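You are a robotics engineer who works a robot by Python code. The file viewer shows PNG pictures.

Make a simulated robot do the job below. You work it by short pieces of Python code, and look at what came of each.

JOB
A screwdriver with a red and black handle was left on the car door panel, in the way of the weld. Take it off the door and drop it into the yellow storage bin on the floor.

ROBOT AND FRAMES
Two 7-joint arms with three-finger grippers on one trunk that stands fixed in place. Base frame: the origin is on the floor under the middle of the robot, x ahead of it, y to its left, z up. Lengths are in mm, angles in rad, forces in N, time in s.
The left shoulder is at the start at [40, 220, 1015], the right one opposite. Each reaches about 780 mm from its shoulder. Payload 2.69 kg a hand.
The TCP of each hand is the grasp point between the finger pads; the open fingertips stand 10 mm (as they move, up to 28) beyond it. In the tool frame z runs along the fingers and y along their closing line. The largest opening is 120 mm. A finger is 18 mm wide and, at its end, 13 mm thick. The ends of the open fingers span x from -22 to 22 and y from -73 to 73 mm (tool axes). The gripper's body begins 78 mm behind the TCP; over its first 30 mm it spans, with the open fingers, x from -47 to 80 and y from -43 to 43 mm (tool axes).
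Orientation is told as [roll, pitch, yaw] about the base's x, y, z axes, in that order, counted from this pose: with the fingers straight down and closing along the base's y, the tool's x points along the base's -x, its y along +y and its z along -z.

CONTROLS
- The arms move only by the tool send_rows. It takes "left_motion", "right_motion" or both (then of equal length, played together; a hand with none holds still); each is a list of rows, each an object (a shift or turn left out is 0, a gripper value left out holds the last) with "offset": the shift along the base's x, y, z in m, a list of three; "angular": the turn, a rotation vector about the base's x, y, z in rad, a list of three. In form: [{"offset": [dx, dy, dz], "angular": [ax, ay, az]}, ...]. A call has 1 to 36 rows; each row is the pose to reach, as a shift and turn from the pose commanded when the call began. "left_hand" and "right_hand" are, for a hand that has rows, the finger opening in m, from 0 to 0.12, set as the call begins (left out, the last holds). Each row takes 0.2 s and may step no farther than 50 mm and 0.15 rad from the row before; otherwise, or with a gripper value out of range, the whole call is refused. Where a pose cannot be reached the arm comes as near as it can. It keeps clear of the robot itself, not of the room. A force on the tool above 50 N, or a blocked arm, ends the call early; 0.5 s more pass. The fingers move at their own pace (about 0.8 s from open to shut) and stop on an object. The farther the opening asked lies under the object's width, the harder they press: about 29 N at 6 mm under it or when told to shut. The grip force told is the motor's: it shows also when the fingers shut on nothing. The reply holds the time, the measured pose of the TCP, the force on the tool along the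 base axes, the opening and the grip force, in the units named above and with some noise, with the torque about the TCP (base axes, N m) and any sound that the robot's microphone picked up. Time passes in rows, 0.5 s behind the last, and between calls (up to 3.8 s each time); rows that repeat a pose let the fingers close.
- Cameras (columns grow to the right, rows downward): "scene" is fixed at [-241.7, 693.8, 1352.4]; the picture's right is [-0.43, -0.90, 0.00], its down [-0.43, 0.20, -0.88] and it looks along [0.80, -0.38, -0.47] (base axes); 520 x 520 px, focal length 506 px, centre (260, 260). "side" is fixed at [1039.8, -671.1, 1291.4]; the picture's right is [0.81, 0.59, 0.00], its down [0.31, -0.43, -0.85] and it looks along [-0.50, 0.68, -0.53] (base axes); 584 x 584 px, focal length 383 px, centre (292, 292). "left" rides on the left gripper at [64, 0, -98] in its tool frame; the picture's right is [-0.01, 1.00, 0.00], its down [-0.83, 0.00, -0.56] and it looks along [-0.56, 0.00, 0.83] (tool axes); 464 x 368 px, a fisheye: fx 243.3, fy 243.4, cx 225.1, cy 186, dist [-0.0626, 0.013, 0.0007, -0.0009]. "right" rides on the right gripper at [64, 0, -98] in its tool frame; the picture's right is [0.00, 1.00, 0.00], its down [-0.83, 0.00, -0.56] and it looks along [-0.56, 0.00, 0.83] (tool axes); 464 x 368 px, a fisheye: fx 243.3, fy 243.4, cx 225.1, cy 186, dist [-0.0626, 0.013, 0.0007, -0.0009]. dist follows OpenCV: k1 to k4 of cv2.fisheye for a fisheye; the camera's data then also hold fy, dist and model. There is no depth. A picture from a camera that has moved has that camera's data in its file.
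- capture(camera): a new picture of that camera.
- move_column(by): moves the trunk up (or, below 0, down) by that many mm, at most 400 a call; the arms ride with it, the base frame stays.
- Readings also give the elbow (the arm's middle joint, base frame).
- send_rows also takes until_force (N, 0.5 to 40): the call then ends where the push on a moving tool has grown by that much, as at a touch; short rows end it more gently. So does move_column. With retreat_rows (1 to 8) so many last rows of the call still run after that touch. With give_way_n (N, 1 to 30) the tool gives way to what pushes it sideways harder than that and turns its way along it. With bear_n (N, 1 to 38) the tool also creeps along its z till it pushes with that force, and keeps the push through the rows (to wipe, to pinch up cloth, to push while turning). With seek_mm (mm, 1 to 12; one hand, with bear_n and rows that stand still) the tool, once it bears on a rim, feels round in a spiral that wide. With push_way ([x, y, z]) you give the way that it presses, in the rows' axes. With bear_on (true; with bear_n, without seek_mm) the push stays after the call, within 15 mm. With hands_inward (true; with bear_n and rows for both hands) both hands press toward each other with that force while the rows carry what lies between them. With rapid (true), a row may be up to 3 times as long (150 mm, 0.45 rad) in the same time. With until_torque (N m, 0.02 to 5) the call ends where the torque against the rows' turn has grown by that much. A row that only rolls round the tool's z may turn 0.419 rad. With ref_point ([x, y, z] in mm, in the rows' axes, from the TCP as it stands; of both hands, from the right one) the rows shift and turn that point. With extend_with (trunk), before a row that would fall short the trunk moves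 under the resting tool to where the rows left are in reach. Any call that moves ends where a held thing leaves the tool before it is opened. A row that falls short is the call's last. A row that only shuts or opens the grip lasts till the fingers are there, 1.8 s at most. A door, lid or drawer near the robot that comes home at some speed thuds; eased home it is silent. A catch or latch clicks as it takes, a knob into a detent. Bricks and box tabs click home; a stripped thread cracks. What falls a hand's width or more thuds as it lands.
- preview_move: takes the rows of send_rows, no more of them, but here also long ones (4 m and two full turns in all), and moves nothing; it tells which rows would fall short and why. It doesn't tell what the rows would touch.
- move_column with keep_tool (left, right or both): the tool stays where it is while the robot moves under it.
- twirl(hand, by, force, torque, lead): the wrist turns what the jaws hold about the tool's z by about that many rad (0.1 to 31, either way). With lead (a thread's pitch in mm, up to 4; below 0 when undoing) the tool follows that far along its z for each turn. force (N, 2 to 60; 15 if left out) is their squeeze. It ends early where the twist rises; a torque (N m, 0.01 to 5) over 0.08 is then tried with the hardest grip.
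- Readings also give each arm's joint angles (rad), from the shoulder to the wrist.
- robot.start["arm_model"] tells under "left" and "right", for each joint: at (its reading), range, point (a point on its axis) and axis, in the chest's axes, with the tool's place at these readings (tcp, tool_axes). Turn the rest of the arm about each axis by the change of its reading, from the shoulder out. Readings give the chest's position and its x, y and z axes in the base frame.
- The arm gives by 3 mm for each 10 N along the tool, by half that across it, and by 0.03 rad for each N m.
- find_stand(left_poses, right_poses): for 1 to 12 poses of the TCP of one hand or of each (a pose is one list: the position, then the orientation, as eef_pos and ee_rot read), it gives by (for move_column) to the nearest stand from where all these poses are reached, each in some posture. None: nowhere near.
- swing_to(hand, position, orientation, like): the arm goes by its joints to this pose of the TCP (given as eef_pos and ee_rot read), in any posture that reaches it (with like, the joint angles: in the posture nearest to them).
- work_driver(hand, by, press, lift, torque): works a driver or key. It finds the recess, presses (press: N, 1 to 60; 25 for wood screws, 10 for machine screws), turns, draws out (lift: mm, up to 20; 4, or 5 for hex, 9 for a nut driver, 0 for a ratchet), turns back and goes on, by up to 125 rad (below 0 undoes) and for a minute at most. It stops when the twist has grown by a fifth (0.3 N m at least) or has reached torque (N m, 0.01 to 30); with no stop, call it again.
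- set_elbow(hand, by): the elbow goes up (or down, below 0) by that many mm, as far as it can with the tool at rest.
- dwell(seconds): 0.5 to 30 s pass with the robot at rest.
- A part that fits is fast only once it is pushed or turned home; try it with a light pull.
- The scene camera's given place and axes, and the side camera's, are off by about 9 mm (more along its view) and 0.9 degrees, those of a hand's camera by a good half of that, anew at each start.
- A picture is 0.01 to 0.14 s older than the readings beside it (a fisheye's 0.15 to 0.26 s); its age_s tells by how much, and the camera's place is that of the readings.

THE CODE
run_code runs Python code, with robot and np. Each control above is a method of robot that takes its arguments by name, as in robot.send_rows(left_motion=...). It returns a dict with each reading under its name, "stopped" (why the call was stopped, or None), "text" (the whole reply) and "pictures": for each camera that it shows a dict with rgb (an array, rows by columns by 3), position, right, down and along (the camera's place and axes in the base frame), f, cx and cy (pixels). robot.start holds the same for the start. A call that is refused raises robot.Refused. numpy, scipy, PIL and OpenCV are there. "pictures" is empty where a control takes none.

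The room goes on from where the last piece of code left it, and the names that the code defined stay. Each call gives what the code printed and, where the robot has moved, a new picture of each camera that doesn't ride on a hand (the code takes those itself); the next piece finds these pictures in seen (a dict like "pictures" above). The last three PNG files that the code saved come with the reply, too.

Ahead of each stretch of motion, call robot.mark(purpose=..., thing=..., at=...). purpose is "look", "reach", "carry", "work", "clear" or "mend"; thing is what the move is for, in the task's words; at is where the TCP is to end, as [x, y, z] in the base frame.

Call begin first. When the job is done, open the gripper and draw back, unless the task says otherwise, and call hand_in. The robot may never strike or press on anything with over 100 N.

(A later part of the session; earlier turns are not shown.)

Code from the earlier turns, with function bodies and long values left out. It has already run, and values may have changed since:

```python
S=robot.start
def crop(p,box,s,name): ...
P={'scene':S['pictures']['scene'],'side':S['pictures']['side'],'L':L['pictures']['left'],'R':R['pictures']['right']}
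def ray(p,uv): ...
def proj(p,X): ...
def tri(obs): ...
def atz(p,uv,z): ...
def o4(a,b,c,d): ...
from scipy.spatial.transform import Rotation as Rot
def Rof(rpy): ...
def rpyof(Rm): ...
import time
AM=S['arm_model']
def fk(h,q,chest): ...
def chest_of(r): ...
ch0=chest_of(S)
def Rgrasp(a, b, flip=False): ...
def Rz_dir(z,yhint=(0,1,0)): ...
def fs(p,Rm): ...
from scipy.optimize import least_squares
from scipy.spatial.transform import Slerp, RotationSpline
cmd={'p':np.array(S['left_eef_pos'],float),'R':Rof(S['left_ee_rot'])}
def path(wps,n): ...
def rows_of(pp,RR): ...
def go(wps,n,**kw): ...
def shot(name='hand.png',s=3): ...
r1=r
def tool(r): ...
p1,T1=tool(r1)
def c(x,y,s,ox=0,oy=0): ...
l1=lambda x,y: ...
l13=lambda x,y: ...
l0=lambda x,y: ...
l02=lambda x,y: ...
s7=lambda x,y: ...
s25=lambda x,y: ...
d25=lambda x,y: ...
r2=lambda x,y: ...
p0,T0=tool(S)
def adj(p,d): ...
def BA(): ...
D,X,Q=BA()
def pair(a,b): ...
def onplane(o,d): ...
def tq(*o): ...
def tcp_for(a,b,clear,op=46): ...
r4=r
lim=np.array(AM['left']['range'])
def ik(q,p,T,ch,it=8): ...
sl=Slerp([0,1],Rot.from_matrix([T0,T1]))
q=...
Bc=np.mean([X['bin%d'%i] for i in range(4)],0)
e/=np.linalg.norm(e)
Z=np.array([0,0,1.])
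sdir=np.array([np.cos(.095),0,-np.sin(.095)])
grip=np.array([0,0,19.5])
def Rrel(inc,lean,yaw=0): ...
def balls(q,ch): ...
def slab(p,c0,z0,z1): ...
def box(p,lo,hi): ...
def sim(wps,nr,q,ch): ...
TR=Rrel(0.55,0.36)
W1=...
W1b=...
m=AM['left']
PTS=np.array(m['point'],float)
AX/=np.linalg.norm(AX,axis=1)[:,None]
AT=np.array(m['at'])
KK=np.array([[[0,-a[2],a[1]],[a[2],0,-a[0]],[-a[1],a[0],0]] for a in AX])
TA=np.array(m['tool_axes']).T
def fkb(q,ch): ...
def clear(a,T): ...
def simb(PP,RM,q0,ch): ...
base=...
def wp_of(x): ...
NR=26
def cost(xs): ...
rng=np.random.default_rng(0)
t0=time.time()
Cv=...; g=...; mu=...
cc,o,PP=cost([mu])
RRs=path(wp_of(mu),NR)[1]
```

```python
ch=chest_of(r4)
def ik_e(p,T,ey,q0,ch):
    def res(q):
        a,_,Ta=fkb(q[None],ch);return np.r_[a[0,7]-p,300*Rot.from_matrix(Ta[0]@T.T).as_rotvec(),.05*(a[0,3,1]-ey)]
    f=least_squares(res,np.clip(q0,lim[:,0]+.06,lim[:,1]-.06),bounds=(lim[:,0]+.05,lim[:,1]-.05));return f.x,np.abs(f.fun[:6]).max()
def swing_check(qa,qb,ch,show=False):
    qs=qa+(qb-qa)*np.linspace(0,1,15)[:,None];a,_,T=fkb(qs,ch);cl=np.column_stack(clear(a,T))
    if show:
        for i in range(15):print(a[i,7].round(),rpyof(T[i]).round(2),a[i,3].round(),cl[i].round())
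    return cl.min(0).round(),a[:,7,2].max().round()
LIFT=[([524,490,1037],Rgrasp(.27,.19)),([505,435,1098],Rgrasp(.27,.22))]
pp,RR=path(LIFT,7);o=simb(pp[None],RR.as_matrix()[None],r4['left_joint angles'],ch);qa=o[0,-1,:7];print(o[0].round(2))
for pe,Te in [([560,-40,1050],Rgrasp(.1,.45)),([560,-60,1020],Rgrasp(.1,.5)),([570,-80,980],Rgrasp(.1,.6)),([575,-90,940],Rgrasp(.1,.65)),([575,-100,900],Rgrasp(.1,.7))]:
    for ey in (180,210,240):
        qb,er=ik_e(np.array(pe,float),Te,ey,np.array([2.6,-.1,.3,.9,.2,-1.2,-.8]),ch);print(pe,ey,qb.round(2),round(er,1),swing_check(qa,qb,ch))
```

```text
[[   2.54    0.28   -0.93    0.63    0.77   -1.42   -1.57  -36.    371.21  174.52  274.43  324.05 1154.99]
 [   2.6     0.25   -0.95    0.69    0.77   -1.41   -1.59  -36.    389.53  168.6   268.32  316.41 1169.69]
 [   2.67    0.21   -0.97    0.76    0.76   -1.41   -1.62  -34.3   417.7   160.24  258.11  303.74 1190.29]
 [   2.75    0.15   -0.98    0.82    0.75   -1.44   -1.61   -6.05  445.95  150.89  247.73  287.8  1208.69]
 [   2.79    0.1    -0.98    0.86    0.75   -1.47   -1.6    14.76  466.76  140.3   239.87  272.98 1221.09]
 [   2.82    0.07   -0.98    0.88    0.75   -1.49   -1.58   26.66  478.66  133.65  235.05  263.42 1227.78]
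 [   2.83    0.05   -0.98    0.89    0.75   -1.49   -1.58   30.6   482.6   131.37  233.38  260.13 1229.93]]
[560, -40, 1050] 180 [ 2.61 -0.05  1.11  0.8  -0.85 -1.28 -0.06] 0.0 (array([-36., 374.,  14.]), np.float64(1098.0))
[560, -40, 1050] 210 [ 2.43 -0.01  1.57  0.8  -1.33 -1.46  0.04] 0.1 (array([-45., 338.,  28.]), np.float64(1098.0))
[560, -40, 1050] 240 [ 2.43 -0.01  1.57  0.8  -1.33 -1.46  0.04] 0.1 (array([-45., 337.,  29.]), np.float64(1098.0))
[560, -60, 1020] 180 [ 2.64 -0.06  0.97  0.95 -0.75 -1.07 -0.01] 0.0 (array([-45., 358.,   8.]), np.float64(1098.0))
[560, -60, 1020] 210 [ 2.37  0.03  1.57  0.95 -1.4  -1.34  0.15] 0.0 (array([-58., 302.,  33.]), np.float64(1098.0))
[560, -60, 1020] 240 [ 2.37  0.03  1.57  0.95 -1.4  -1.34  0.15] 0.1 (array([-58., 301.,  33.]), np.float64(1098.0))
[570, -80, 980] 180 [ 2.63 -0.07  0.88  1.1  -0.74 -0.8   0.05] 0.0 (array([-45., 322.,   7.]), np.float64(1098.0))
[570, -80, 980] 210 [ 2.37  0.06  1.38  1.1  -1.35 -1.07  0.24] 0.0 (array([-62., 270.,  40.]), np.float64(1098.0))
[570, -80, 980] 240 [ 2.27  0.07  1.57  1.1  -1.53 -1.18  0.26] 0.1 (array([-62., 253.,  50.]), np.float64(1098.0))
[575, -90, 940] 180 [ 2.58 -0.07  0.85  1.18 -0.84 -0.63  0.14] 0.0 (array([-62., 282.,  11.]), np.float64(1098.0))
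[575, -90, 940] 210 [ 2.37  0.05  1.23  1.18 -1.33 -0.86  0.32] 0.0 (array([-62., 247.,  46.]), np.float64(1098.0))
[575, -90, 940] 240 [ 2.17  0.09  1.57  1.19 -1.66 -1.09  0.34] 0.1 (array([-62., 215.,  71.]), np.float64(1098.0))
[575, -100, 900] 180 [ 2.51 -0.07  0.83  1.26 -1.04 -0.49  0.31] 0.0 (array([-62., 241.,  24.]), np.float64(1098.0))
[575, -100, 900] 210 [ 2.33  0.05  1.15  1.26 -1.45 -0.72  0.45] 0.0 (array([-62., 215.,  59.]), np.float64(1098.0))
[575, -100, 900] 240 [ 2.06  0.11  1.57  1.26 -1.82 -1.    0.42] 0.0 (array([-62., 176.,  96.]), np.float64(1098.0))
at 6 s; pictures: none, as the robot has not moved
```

```python
def clear(a,T,sh=np.zeros(3)):
    ts=np.linspace(0,1,9);Bp=[a[:,1]+(a[:,3]-a[:,1])*t for t in ts]+[a[:,3]+(a[:,5]-a[:,3])*t for t in ts];rr=[50]*9+list(48-12*ts)
    for v,r_ in [((0,0,-165),38),((0,0,-110),60),((65,0,-105),28),((0,0,-50),45),((0,0,10),34)]+[(grip+sdir*s_,r_) for s_,r_ in [(-30,17),(40,14),(100,4),(164,4)]]:
        Bp.append(a[:,7]+T@np.array(v,float));rr.append(r_)
    Bp=np.stack(Bp,1);rr=np.array(rr)
    sl=lambda c0,z0,z1:(np.hypot(np.maximum(0,(c0-Bp[...,0]-Bp[...,1])/1.414),np.maximum(0,np.maximum(z0-Bp[...,2],Bp[...,2]-z1)))-rr).min(1)
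    bx=lambda lo,hi:(np.linalg.norm(np.maximum(0,np.maximum(np.array(lo)+SH-Bp,Bp-np.array(hi)-SH)),axis=2)-rr).min(1)
    return sl(692,930,1022),sl(765,490,570),np.minimum(bx((257,-88,1167),(305,70,1250)),bx((200,-53,1255),(328,35,1440)))
SH=np.zeros(3)
def simb(PP,RM,q0,ch):
    q=np.tile(np.array(q0,float),(len(PP),1));out=[];lo=lim[:,0]+.007;hi=lim[:,1]-.007
    for i in range(PP.shape[1]):
        for it in range(4):
            a,ax,T=fkb(q,ch);er=np.c_[(PP[:,i]-a[:,7])/1000,.3*Rot.from_matrix(RM[:,i]@T.transpose(0,2,1)).as_rotvec()]
            J=np.concatenate([np.cross(ax,a[:,7:8]-a[:,:7])/1000,.3*ax],2).transpose(0,2,1)
            so=lambda J:(J.transpose(0,2,1)@np.linalg.solve(J@J.transpose(0,2,1)+1e-4*np.eye(6),er[...,None]))[...,0]
            dq=so(J);free=~(((q<=lo+1e-6)&(dq<0))|((q>=hi-1e-6)&(dq>0)));dq=so(J*free[:,None,:])
            q=np.clip(q+dq*(0.5 if it==0 else 1),lo,hi)
        a,ax,T=fkb(q,ch);out.append(np.c_[q,np.column_stack(clear(a,T)),a[:,3],np.linalg.norm(PP[:,i]-a[:,7],axis=1)])
    return np.stack(out,1)
def cost(xs):
    ps=[path(wp_of(x),NR) for x in xs];PP=np.array([p[0] for p in ps]);RM=np.array([p[1].as_matrix() for p in ps])
    o=simb(PP,RM,r4['left_joint angles'],chest_of(r4));q=o[...,:7];h=lambda v:np.maximum(0,v)**2
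    c_=h(35-o[:,5:,7]).sum(1)/10+h(60-o[...,8]).sum(1)/20+h(30-o[...,9]).sum(1)/20+(o[...,13]**2).sum(1)
    c_+=3000*(h(q-lim[:,1]+.04)+h(lim[:,0]+.04-q)).sum((1,2))+3000*h(.55-q[...,3]).sum(1)
    c_+=np.linalg.norm(np.diff(PP,axis=1),axis=2).sum(1)/3+np.linalg.norm(np.diff(RM,axis=1),axis=(2,3)).sum(1)*70
    c_+=(np.diff(PP,2,axis=1)**2).sum((1,2))/100+(np.diff(q,axis=1)**2).sum((1,2))*30+(np.diff(RM,2,axis=1)**2).sum((1,2,3))*300
    return c_,o,PP
mu=np.zeros(26);Cv=np.eye(26)*.06;t0=time.time()
for g in range(70):
    xs=rng.multivariate_normal(mu,Cv,160);cc=cost(xs)[0];el=xs[np.argsort(cc)[:25]]
    Cv=.7*Cv+.3*(el-mu).T@(el-mu)/25;mu=el.mean(0)
    if time.time()-t0>50:break
cc,o,PP=cost([mu]);print(g,cc)
RRs=path(wp_of(mu),NR)[1]
for i in range(NR): print(i+1,PP[0,i].round(),rpyof(RRs[i].as_matrix()).round(2),o[0,i,:7].round(2),o[0,i,7:].round())
```

```text
69 [492.546052]
1 [541. 500. 987.] [ 0.23 -0.17 -0.84] [ 2.54  0.28 -0.93  0.63  0.77 -1.42 -1.57] [ -34.  374.  185.  274.  324. 1156.    0.]
2 [ 534.  498. 1007.] [ 0.25 -0.17 -0.84] [ 2.61  0.25 -0.95  0.71  0.77 -1.41 -1.6 ] [ -34.  393.  178.  267.  314. 1172.    0.]
3 [ 522.  489. 1036.] [ 0.27 -0.18 -0.85] [ 2.69  0.19 -0.97  0.8   0.76 -1.41 -1.63] [ -29.  423.  168.  256.  300. 1195.    0.]
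4 [ 510.  469. 1063.] [ 0.26 -0.18 -0.85] [ 2.76  0.14 -0.98  0.84  0.74 -1.46 -1.62] [  -2.  450.  158.  246.  284. 1212.    0.]
5 [ 498.  438. 1084.] [ 0.2  -0.18 -0.86] [ 2.79  0.09 -0.98  0.83  0.73 -1.56 -1.58] [  18.  470.  149.  241.  271. 1221.    0.]
6 [ 488.  402. 1100.] [ 0.13 -0.17 -0.87] [ 2.81  0.06 -0.96  0.79  0.72 -1.69 -1.53] [  34.  486.  140.  239.  260. 1225.    0.]
7 [ 479.  364. 1114.] [ 0.04 -0.16 -0.89] [ 2.81  0.04 -0.94  0.71  0.72 -1.84 -1.46] [  48.  500.  135.  240.  254. 1225.    0.]
8 [ 473.  327. 1126.] [-0.04 -0.15 -0.9 ] [ 2.79  0.03 -0.9   0.61  0.75 -1.97 -1.37] [  60.  512.  131.  244.  250. 1221.    0.]
9 [ 469.  290. 1133.] [-0.11 -0.15 -0.92] [ 2.84  0.08 -0.49  0.54  0.46 -2.   -1.19] [  67.  519.  138.  239.  257. 1225.    0.]
10 [ 468.  253. 1133.] [-0.16 -0.15 -0.93] [ 2.85  0.1  -0.17  0.55  0.25 -2.   -1.04] [  67.  520.  137.  238.  256. 1226.    1.]
11 [ 470.  217. 1125.] [-0.19 -0.16 -0.93] [ 2.85  0.05 -0.14  0.59  0.3  -1.97 -0.99] [  60.  514.  120.  239.  239. 1227.    0.]
12 [ 474.  182. 1109.] [-0.2  -0.16 -0.94] [ 2.88 -0.01 -0.11  0.71  0.33 -1.88 -0.95] [  48.  501.  102.  234.  221. 1233.    0.]
13 [ 479.  149. 1087.] [-0.19 -0.17 -0.94] [ 2.9  -0.07 -0.09  0.84  0.36 -1.76 -0.93] [  35.  483.   85.  228.  202. 1237.    0.]
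14 [ 484.  119. 1060.] [-0.18 -0.19 -0.95] [ 2.92 -0.13 -0.06  0.96  0.4  -1.62 -0.93] [  34.  460.   68.  224.  186. 1239.    0.]
15 [ 489.   93. 1030.] [-0.16 -0.22 -0.96] [ 2.93 -0.17 -0.03  1.09  0.43 -1.47 -0.95] [  43.  428.   52.  220.  172. 1239.    0.]
16 [492.  71. 997.] [-0.13 -0.26 -0.98] [ 2.94 -0.2   0.01  1.21  0.47 -1.31 -0.99] [  40.  393.   39.  218.  162. 1239.    0.]
17 [494.  54. 963.] [-0.11 -0.31 -1.01] [ 2.93 -0.22  0.05  1.33  0.51 -1.14 -1.05] [  34.  356.   31.  218.  156. 1237.    0.]
18 [497.  40. 927.] [-0.08 -0.36 -1.04] [ 2.91 -0.22  0.1   1.43  0.55 -0.96 -1.13] [  33.  316.   27.  223.  155. 1232.    0.]
19 [500.  28. 891.] [-0.03 -0.42 -1.07] [ 2.86 -0.2   0.15  1.52  0.59 -0.77 -1.22] [  39.  277.   28.  233.  158. 1224.    0.]
20 [506.  19. 854.] [ 0.02 -0.47 -1.11] [ 2.79 -0.18  0.2   1.58  0.62 -0.58 -1.32] [  45.  237.   33.  248.  164. 1212.    0.]
21 [513.  11. 818.] [ 0.09 -0.51 -1.15] [ 2.7  -0.13  0.27  1.61  0.65 -0.38 -1.44] [  50.  199.   44.  267.  175. 1193.    0.]
22 [522.   5. 781.] [ 0.17 -0.55 -1.2 ] [ 2.57 -0.07  0.35  1.62  0.65 -0.18 -1.55] [  64.  162.   66.  289.  191. 1165.    0.]
23 [533.  -1. 745.] [ 0.25 -0.59 -1.24] [ 2.42  0.01  0.45  1.59  0.6   0.01 -1.66] [  74.  129.   97.  310.  211. 1126.    0.]
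24 [542.  -5. 714.] [ 0.32 -0.62 -1.29] [ 2.27  0.07  0.54  1.54  0.51  0.14 -1.73] [  60.  104.  127.  323.  227. 1087.    0.]
25 [548.  -8. 696.] [ 0.37 -0.63 -1.31] [ 2.18  0.1   0.6   1.5   0.44  0.21 -1.75] [  49.   92.  147.  328.  234. 1061.    0.]
26 [550.  -9. 690.] [ 0.38 -0.64 -1.32] [ 2.15  0.11  0.61  1.49  0.42  0.22 -1.76] [  45.   89.  153.  329.  236. 1052.    0.]
at 6 s; pictures: none, as the robot has not moved
```

```python
PPo=PP[0].copy();RRo=RRs.as_matrix()
WA=[(PPo[i],RRo[i]) for i in (2,4,6,8,11)]
pp,RR=path(WA,12);o=simb(pp[None],RR.as_matrix()[None],r4['left_joint angles'],ch);print(o[0,-1].round(2),np.linalg.norm(np.diff(pp,axis=0),axis=1).max())
robot.mark(purpose='carry',thing='screwdriver with a red and black handle',at=[float(x) for x in PPo[11]])
r=go(WA,12)
if r: r5=r;P['L5']=shot();Q['L5']=adj(P['L5'],D[2])
```

```text
[   2.86   -0.1    -0.38    0.71    0.56   -1.92   -1.05   48.3   501.38   82.67  236.98  201.15 1229.35    0.  ] 45.23595928751779
t: 9.5
left_eef_pos: [476.2, 182.0, 1110.7]
left_ee_rot: [-0.201, -0.16, -0.937]
left_force: [-0.9, -0.5, -0.5]
left_ft_torque: [-0.01, -0.03, 0.03]
left_opening: 32.7
left_finger_force: 28.7
left_joint angles: [2.852, -0.061, -0.271, 0.672, 0.469, -1.923, -1.002]
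left_elbow: [238.4, 208.4, 1225.6]
right_eef_pos: [281.0, -9.2, 1177.6]
right_ee_rot: [-0.001, -0.003, -0.001]
right_force: [-0.9, 0.1, -0.8]
right_ft_torque: [-0.03, -0.01, -0.02]
right_opening: 120.1
right_finger_force: 0.2
right_joint angles: [2.962, 0.119, 1.55, 1.157, -0.616, -2.007, 1.257]
right_elbow: [191.0, -227.5, 1265.4]
left joints allow a turn about the tool's z of: [2.269, -4.014]
trunk travel left (down, up): [-381.0, 57.0]
chest position: [22.1, -0.1, 1021.0]
chest axes: [[0.9329, 0.0, -0.3601], [0.0, 1.0, 0.0], [0.3601, 0.0, 0.9329]]
at 9 s; pictures: scene, side, hand.png
```

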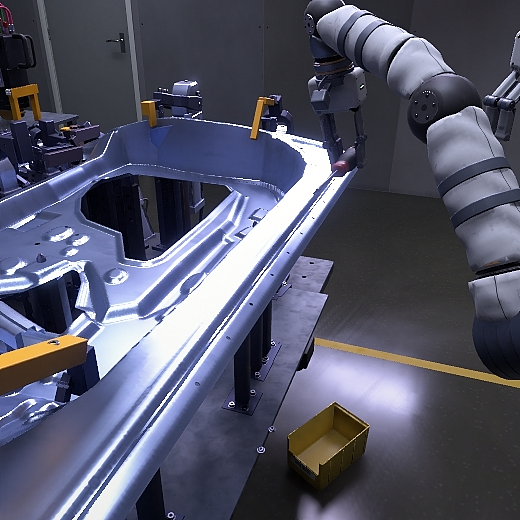

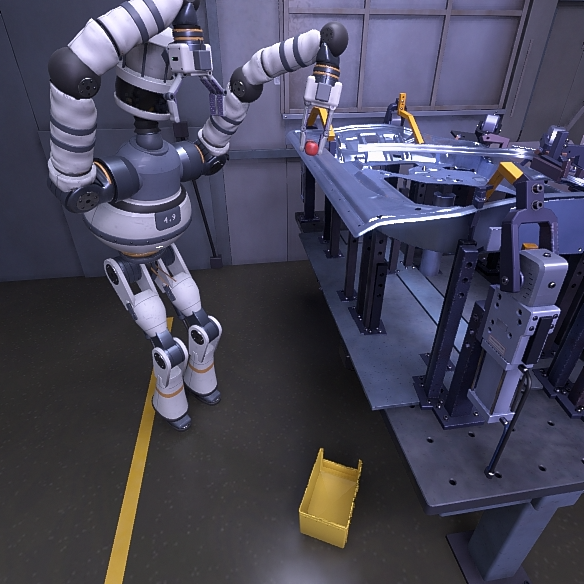

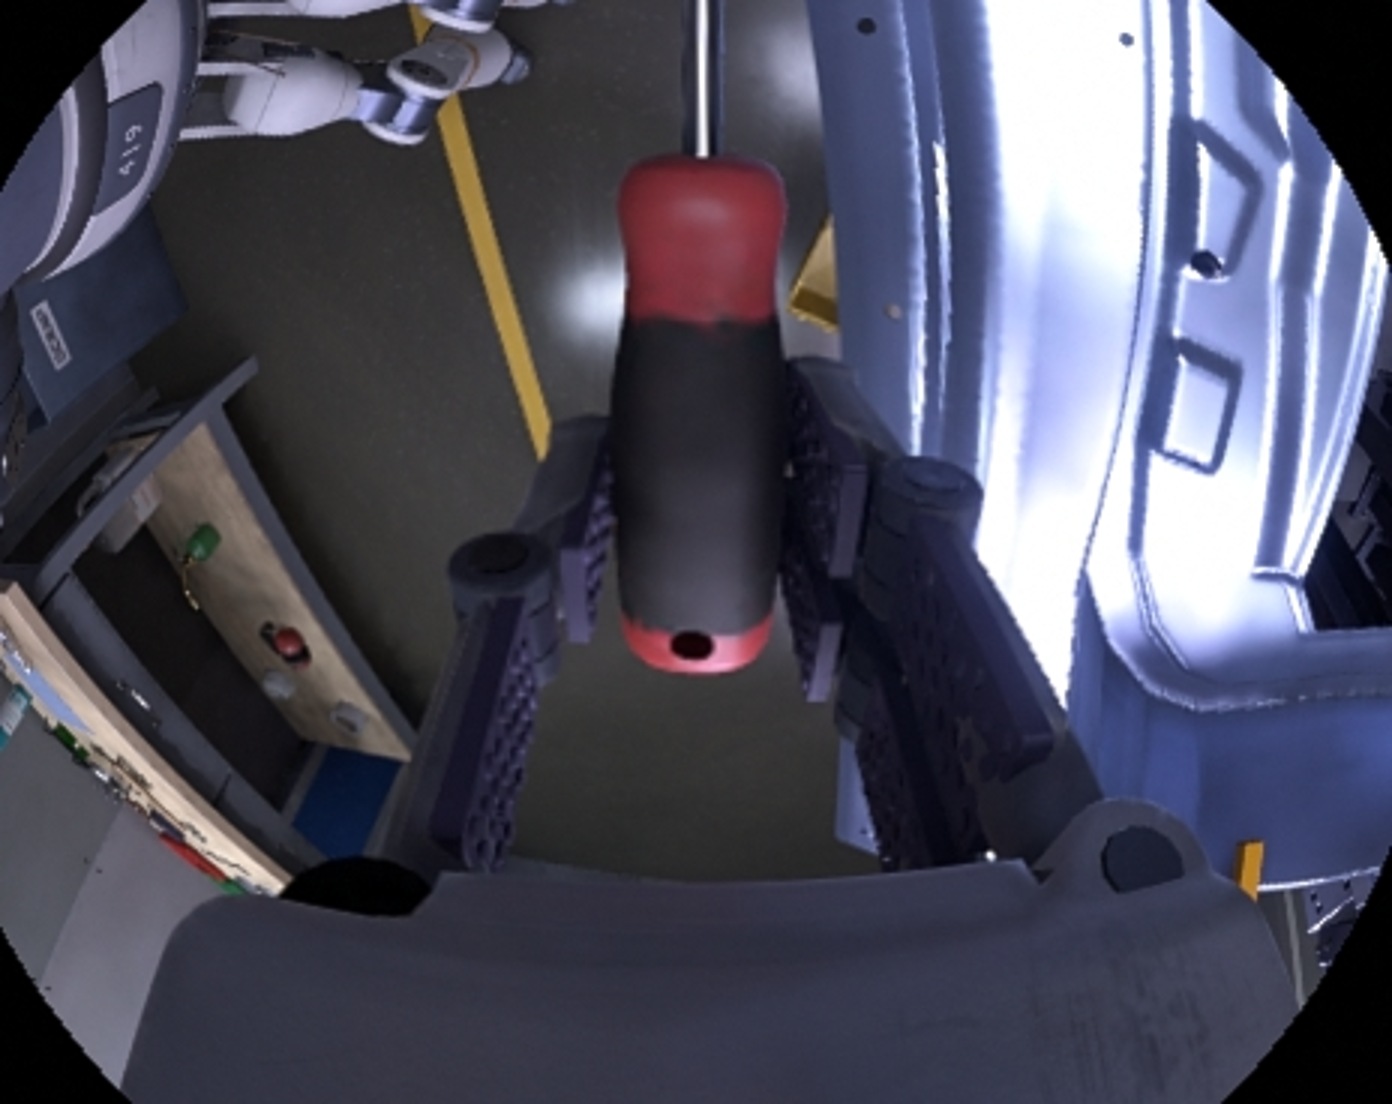

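```python
for uv in [(810,20),(828,200),(838,350),(838,835)]:
    p=atz(Q['L5'],c(*uv,3),1000);print(p.round(),round(p[0]+p[1]))
print([((proj(Q['L5'],X[k])+.5)*3).round() for k in ('d0','dc','bin0')])
ch=chest_of(r5);q5=r5['left_joint angles']
base=[(PPo[i],RRo[i]) for i in (14,17,20)]
def wp_of(x):
    return [(np.array(b[0])+100*x[6*i:6*i+3],Rot.from_rotvec(.5*x[6*i+3:6*i+6]).as_matrix()@b[1]) for i,b in enumerate(base)]+[(np.array([590,-45,700])+np.r_[25*np.tanh(x[18:20]),0],TR)]
NR=15
def cost(xs):
    ps=[path(wp_of(x),NR) for x in xs];PP=np.array([p[0] for p in ps]);RM=np.array([p[1].as_matrix() for p in ps])
    o=simb(PP,RM,q5,ch);q=o[...,:7];h=lambda v:np.maximum(0,v)**2
    c_=h(40-o[:,:,7]).sum(1)/5+h(60-o[...,8]).sum(1)/10+h(32-o[...,9]).sum(1)/7+(o[...,13]**2).sum(1)
    c_+=3000*(h(q-lim[:,1]+.04)+h(lim[:,0]+.04-q)).sum((1,2))+3000*h(.55-q[...,3]).sum(1)
    c_+=np.linalg.norm(np.diff(PP,axis=1),axis=2).sum(1)/3+np.linalg.norm(np.diff(RM,axis=1),axis=(2,3)).sum(1)*70
    c_+=(np.diff(PP,2,axis=1)**2).sum((1,2))/100+(np.diff(q,axis=1)**2).sum((1,2))*30+(np.diff(RM,2,axis=1)**2).sum((1,2,3))*300
    return c_,o,PP
mu=np.zeros(20);Cv=np.eye(20)*.04;t0=time.time()
for g in range(60):
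    xs=rng.multivariate_normal(mu,Cv,160);cc=cost(xs)[0];el=xs[np.argsort(cc)[:25]]
    Cv=.7*Cv+.3*(el-mu).T@(el-mu)/25;mu=el.mean(0)
    if time.time()-t0>45:break
cc,o,PP=cost([mu]);print(g,cc)
RRs=path(wp_of(mu),NR)[1]
for i in range(NR): print(i+1,PP[0,i].round(),rpyof(RRs[i].as_matrix()).round(2),o[0,i,:7].round(2),o[0,i,7:].round())
print(np.linalg.norm(np.diff(PP[0],axis=0),axis=1).max(),max((RRs[i+1]*RRs[i].inv()).magnitude() for i in range(NR-1)))
```

```text
[ 435.  256. 1000.] 691
[ 472.  217. 1000.] 688
[ 505.  182. 1000.] 687
[ 726.  -44. 1000.] 682
[array([875.,  33.]), array([845., 839.]), array([793., 309.])]
59 [292.99058888]
1 [ 475.  174. 1105.] [-0.2  -0.17 -0.94] [ 2.88 -0.08 -0.26  0.75  0.48 -1.88 -1.01] [  47.  498.   86.  233.  204. 1233.    0.]
2 [ 476.  154. 1095.] [-0.21 -0.19 -0.94] [ 2.9  -0.11 -0.24  0.82  0.51 -1.82 -1.01] [  39.  490.   77.  230.  194. 1235.    0.]
3 [ 479.  122. 1077.] [-0.23 -0.22 -0.95] [ 2.91 -0.16 -0.21  0.9   0.55 -1.73 -0.99] [  39.  473.   63.  227.  179. 1235.    0.]
4 [ 481.   89. 1052.] [-0.24 -0.26 -0.96] [ 2.92 -0.21 -0.16  1.01  0.61 -1.62 -1.01] [  57.  447.   48.  224.  165. 1235.    0.]
5 [ 482.   61. 1021.] [-0.24 -0.32 -0.98] [ 2.94 -0.24 -0.11  1.16  0.67 -1.46 -1.07] [  56.  412.   37.  218.  154. 1237.    0.]
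6 [484.  39. 985.] [-0.22 -0.41 -1.01] [ 2.95 -0.25 -0.05  1.32  0.74 -1.27 -1.19] [  46.  369.   31.  215.  149. 1237.    0.]
7 [488.  23. 945.] [-0.18 -0.49 -1.06] [ 2.93 -0.24  0.01  1.46  0.81 -1.07 -1.34] [  37.  323.   30.  220.  150. 1234.    0.]
8 [497.  12. 906.] [-0.11 -0.56 -1.1 ] [ 2.87 -0.23  0.07  1.54  0.89 -0.87 -1.49] [  40.  279.   31.  232.  153. 1225.    0.]
9 [512.   4. 868.] [-0.03 -0.59 -1.14] [ 2.79 -0.21  0.12  1.56  0.95 -0.7  -1.62] [  41.  237.   32.  250.  156. 1208.    0.]
10 [529.  -3. 830.] [ 0.07 -0.61 -1.18] [ 2.68 -0.19  0.17  1.54  1.01 -0.53 -1.74] [  40.  197.   37.  269.  159. 1186.    0.]
11 [547. -10. 793.] [ 0.16 -0.63 -1.22] [ 2.56 -0.17  0.23  1.49  1.06 -0.36 -1.87] [  50.  159.   46.  290.  165. 1157.    0.]
12 [565. -18. 756.] [ 0.25 -0.63 -1.26] [ 2.41 -0.13  0.31  1.41  1.09 -0.2  -2.02] [  56.  123.   65.  309.  175. 1122.    0.]
13 [580. -24. 725.] [ 0.32 -0.64 -1.3 ] [ 2.27 -0.08  0.42  1.32  1.08 -0.06 -2.15] [  64.   96.   94.  323.  187. 1084.    0.]
14 [589. -28. 706.] [ 0.37 -0.64 -1.32] [ 2.18 -0.05  0.49  1.26  1.04  0.02 -2.21] [  66.   82.  116.  329.  193. 1058.    0.]
15 [592. -29. 700.] [ 0.38 -0.64 -1.32] [ 2.15 -0.04  0.52  1.23  1.02  0.04 -2.22] [  67.   78.  123.  330.  194. 1049.    0.]
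42.66987376423073 0.09697846395806975
at 9 s; pictures: none, as the robot has not moved
```

```python
WB=wp_of(mu)
robot.mark(purpose='carry',thing='screwdriver with a red and black handle',at=[float(x) for x in WB[-1][0]])
r=go(WB,15)
if r: r6=r;P['L6']=shot();Q['L6']=adj(P['L6'],D[2])
```

```text
t: 12.8
left_eef_pos: [592.5, -29.2, 700.6]
left_ee_rot: [0.377, -0.635, -1.323]
left_force: [0.6, 0.8, -1.2]
left_ft_torque: [-0.02, -0.01, 0.01]
left_opening: 32.3
left_finger_force: 28.9
left_joint angles: [2.157, -0.07, 0.471, 1.218, 0.721, 0.009, -1.88]
left_elbow: [329.5, 189.4, 1051.6]
right_eef_pos: [280.9, -9.2, 1177.7]
right_ee_rot: [-0.001, -0.003, -0.001]
right_force: [-0.1, 0.3, 0.1]
right_ft_torque: [0.0, -0.02, 0.01]
right_opening: 120.1
right_finger_force: 0.0
right_joint angles: [2.964, 0.119, 1.55, 1.157, -0.616, -2.009, 1.257]
right_elbow: [192.3, -229.6, 1265.8]
left joints allow a turn about the tool's z of: [3.491, -6.283]
trunk travel left (down, up): [-381.0, 57.0]
chest position: [22.2, -0.1, 1020.9]
chest axes: [[0.9328, 0.0, -0.3603], [0.0, 1.0, 0.0], [0.3603, 0.0, 0.9328]]
at 13 s; pictures: scene, side, hand.png
```

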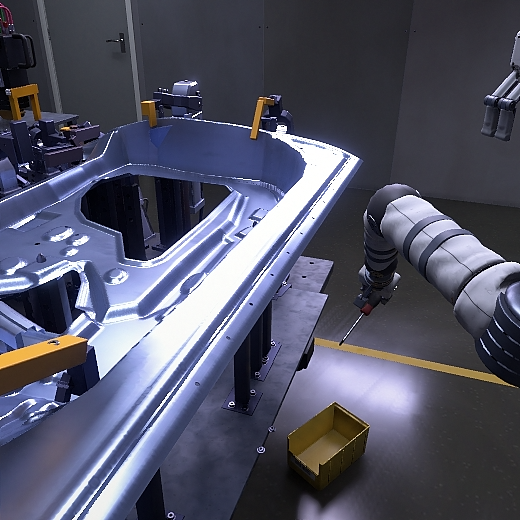

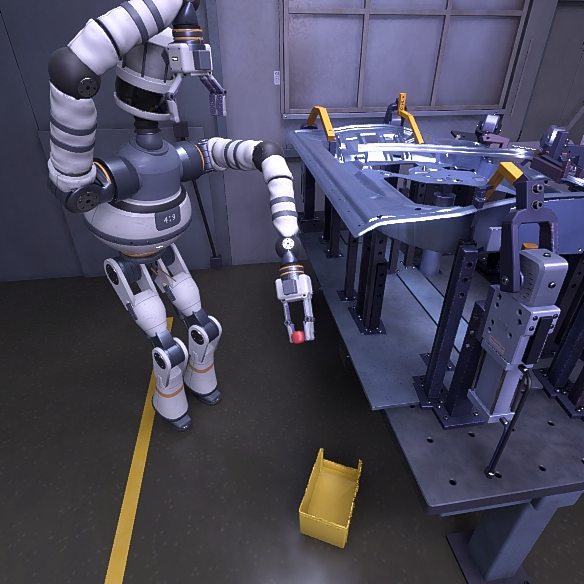

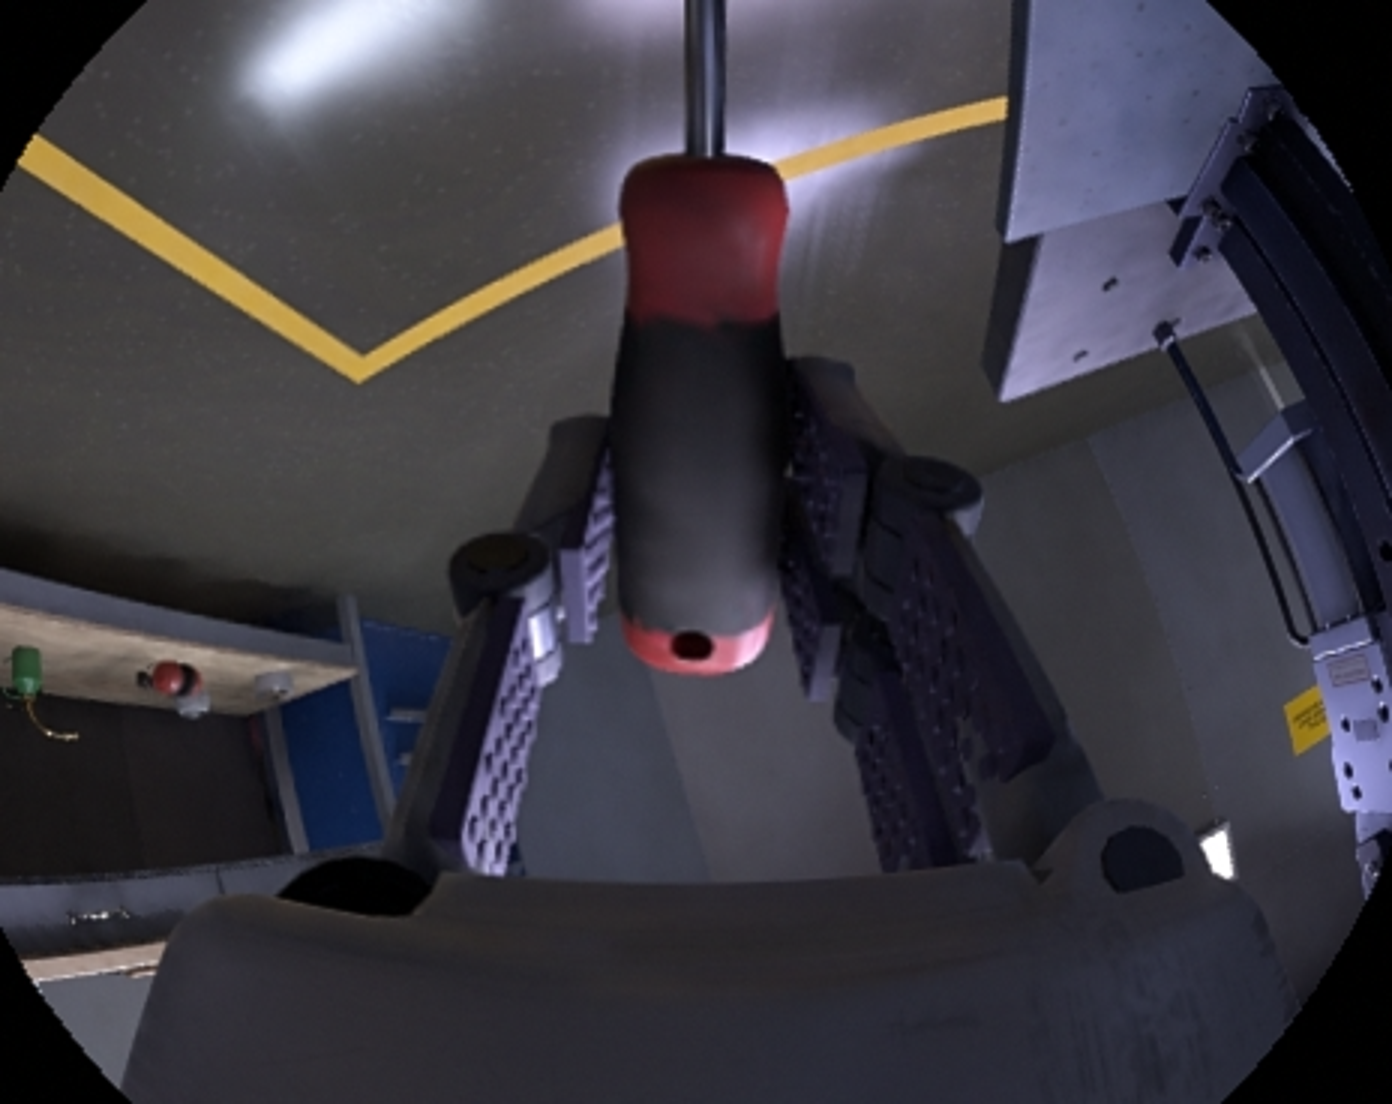

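```python
P['scene6']=seen['scene'];P['side6']=seen['side']
robot.mark(purpose='carry',thing='screwdriver with a red and black handle',at=[592,-29,322])
r=robot.move_column(by=-378);print(r['text']);r7=r
cmd['p'],cmd['R']=tool(r)
P['L7']=shot();Q['L7']=adj(P['L7'],D[2])
```

```text
t: 17.9
left_eef_pos: [592.9, -28.1, 322.6]
left_ee_rot: [0.378, -0.641, -1.318]
left_force: [-0.1, 0.4, -0.4]
left_ft_torque: [-0.05, -0.02, -0.02]
left_opening: 32.3
left_finger_force: 29.1
left_joint angles: [2.768, -0.042, 0.483, 1.703, 0.051, 0.351, -1.162]
left_elbow: [410.9, 195.9, 715.6]
right_eef_pos: [416.9, -9.0, 675.6]
right_ee_rot: [-0.001, 0.452, 0.0]
right_force: [0.2, 0.5, -0.1]
right_ft_torque: [0.0, 0.04, 0.03]
right_opening: 120.1
right_finger_force: 0.0
right_joint angles: [2.958, 0.124, 1.574, 1.168, -0.632, -2.011, 1.272]
right_elbow: [378.7, -231.2, 790.3]
trunk travel left (down, up): [-3.0, 435.0]
chest position: [116.7, -0.6, 649.7]
chest axes: [[0.6736, 0.0, -0.7391], [0.0, 1.0, 0.0], [0.7391, 0.0, 0.6736]]
the right hand was carried 136.0 mm aside
at 18 s; pictures: scene, side, hand.png
```

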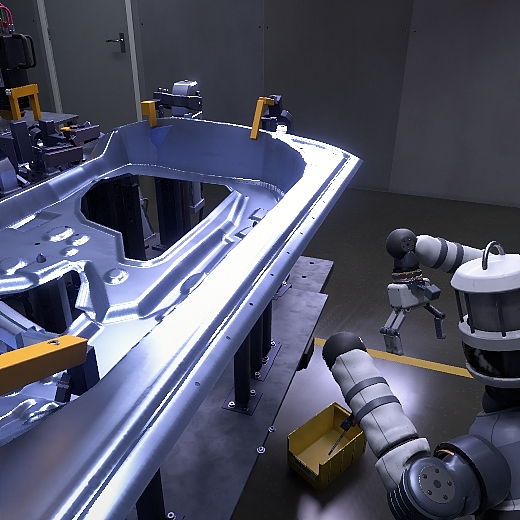

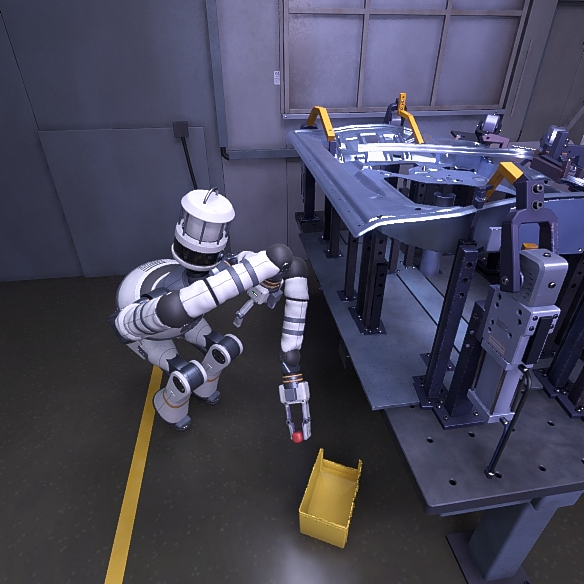

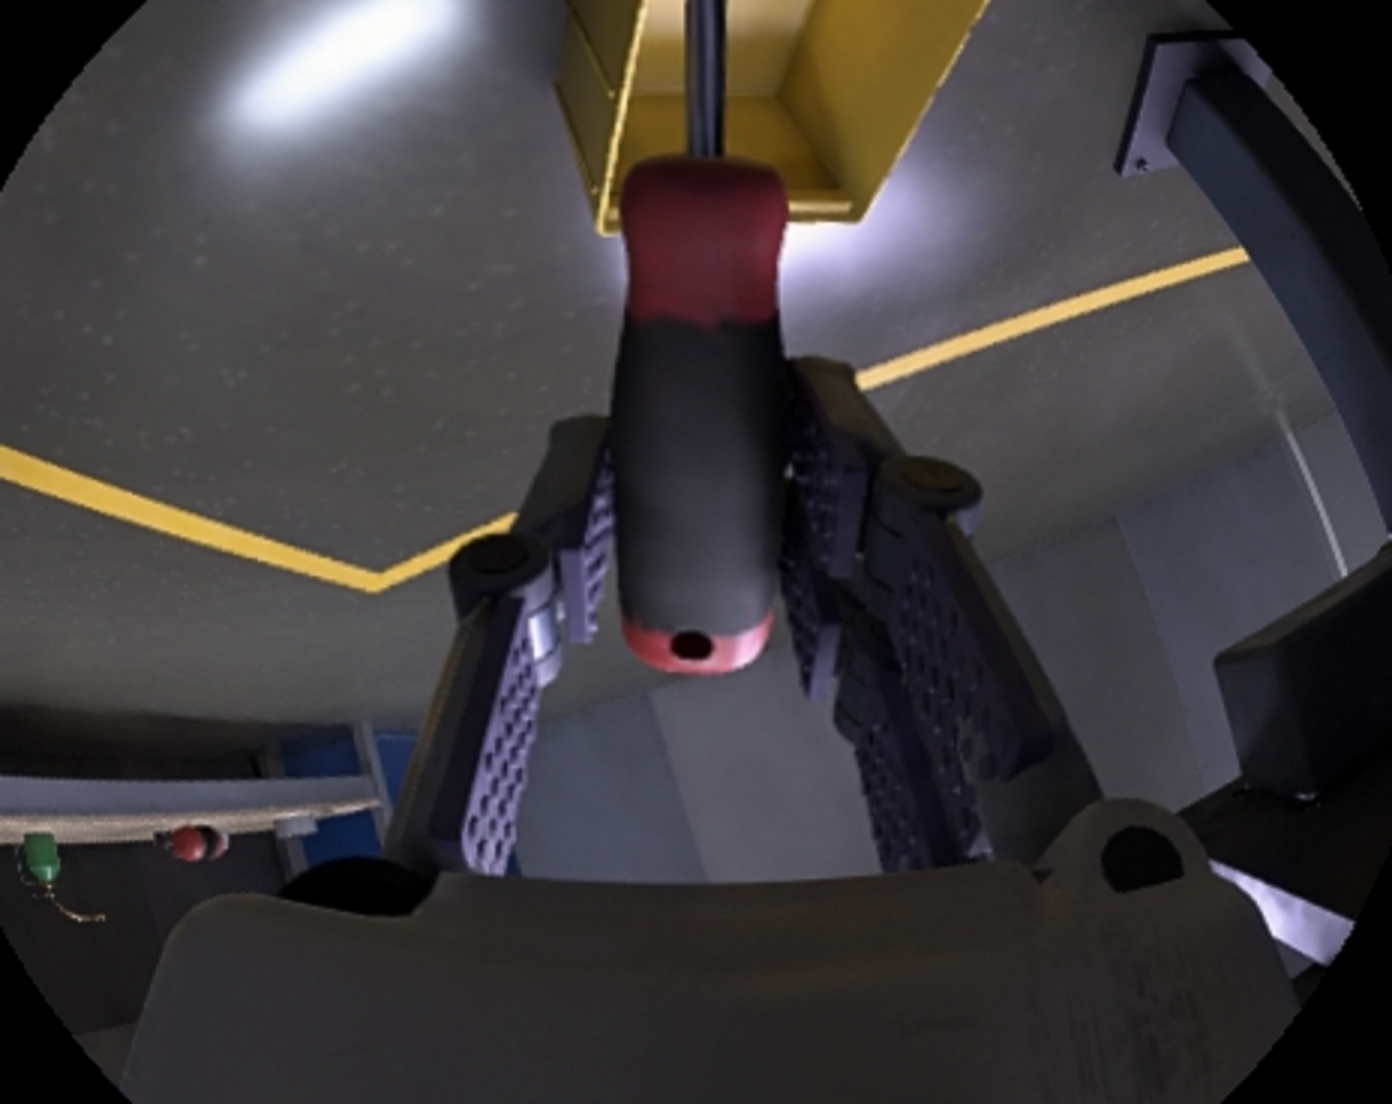

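```python
P['scene7']=seen['scene'];P['side7']=seen['side']
crop(P['scene7'],(270,385,390,505),8,'c1.png')
crop(P['side7'],(260,400,410,555),7,'c2.png')
crop(P['L7'],(170,0,340,100),8,'hand.png')
for k in ('bin0','bin1'): print(k,((proj(Q['L7'],X[k])+.5-(170,0))*8).round())
for rr_ in (r6,r7):
    p,T=tool(rr_)
    print('tip',((proj(Q['scene'],p+T@(grip+sdir*164))+.5-(270,385))*8).round(),proj(Q['scene'],p+T@(grip+sdir*164)),'butt',((proj(Q['side'],p+T@(grip-sdir*31))+.5-(260,400))*7).round(),proj(Q['side'],p+T@(grip-sdir*31)))
```

```text
bin0 [249. 601.]
bin1 [929. 572.]
tip [ 554. -327.] [338.76774396 343.64741485] butt [ 259. -443.] [296.44613504 336.17476344]
tip [465. 549.] [327.64688999 453.077212  ] butt [258. 252.] [296.37712055 435.4642569 ]
at 18 s; pictures: c1.png, c2.png, hand.png
```

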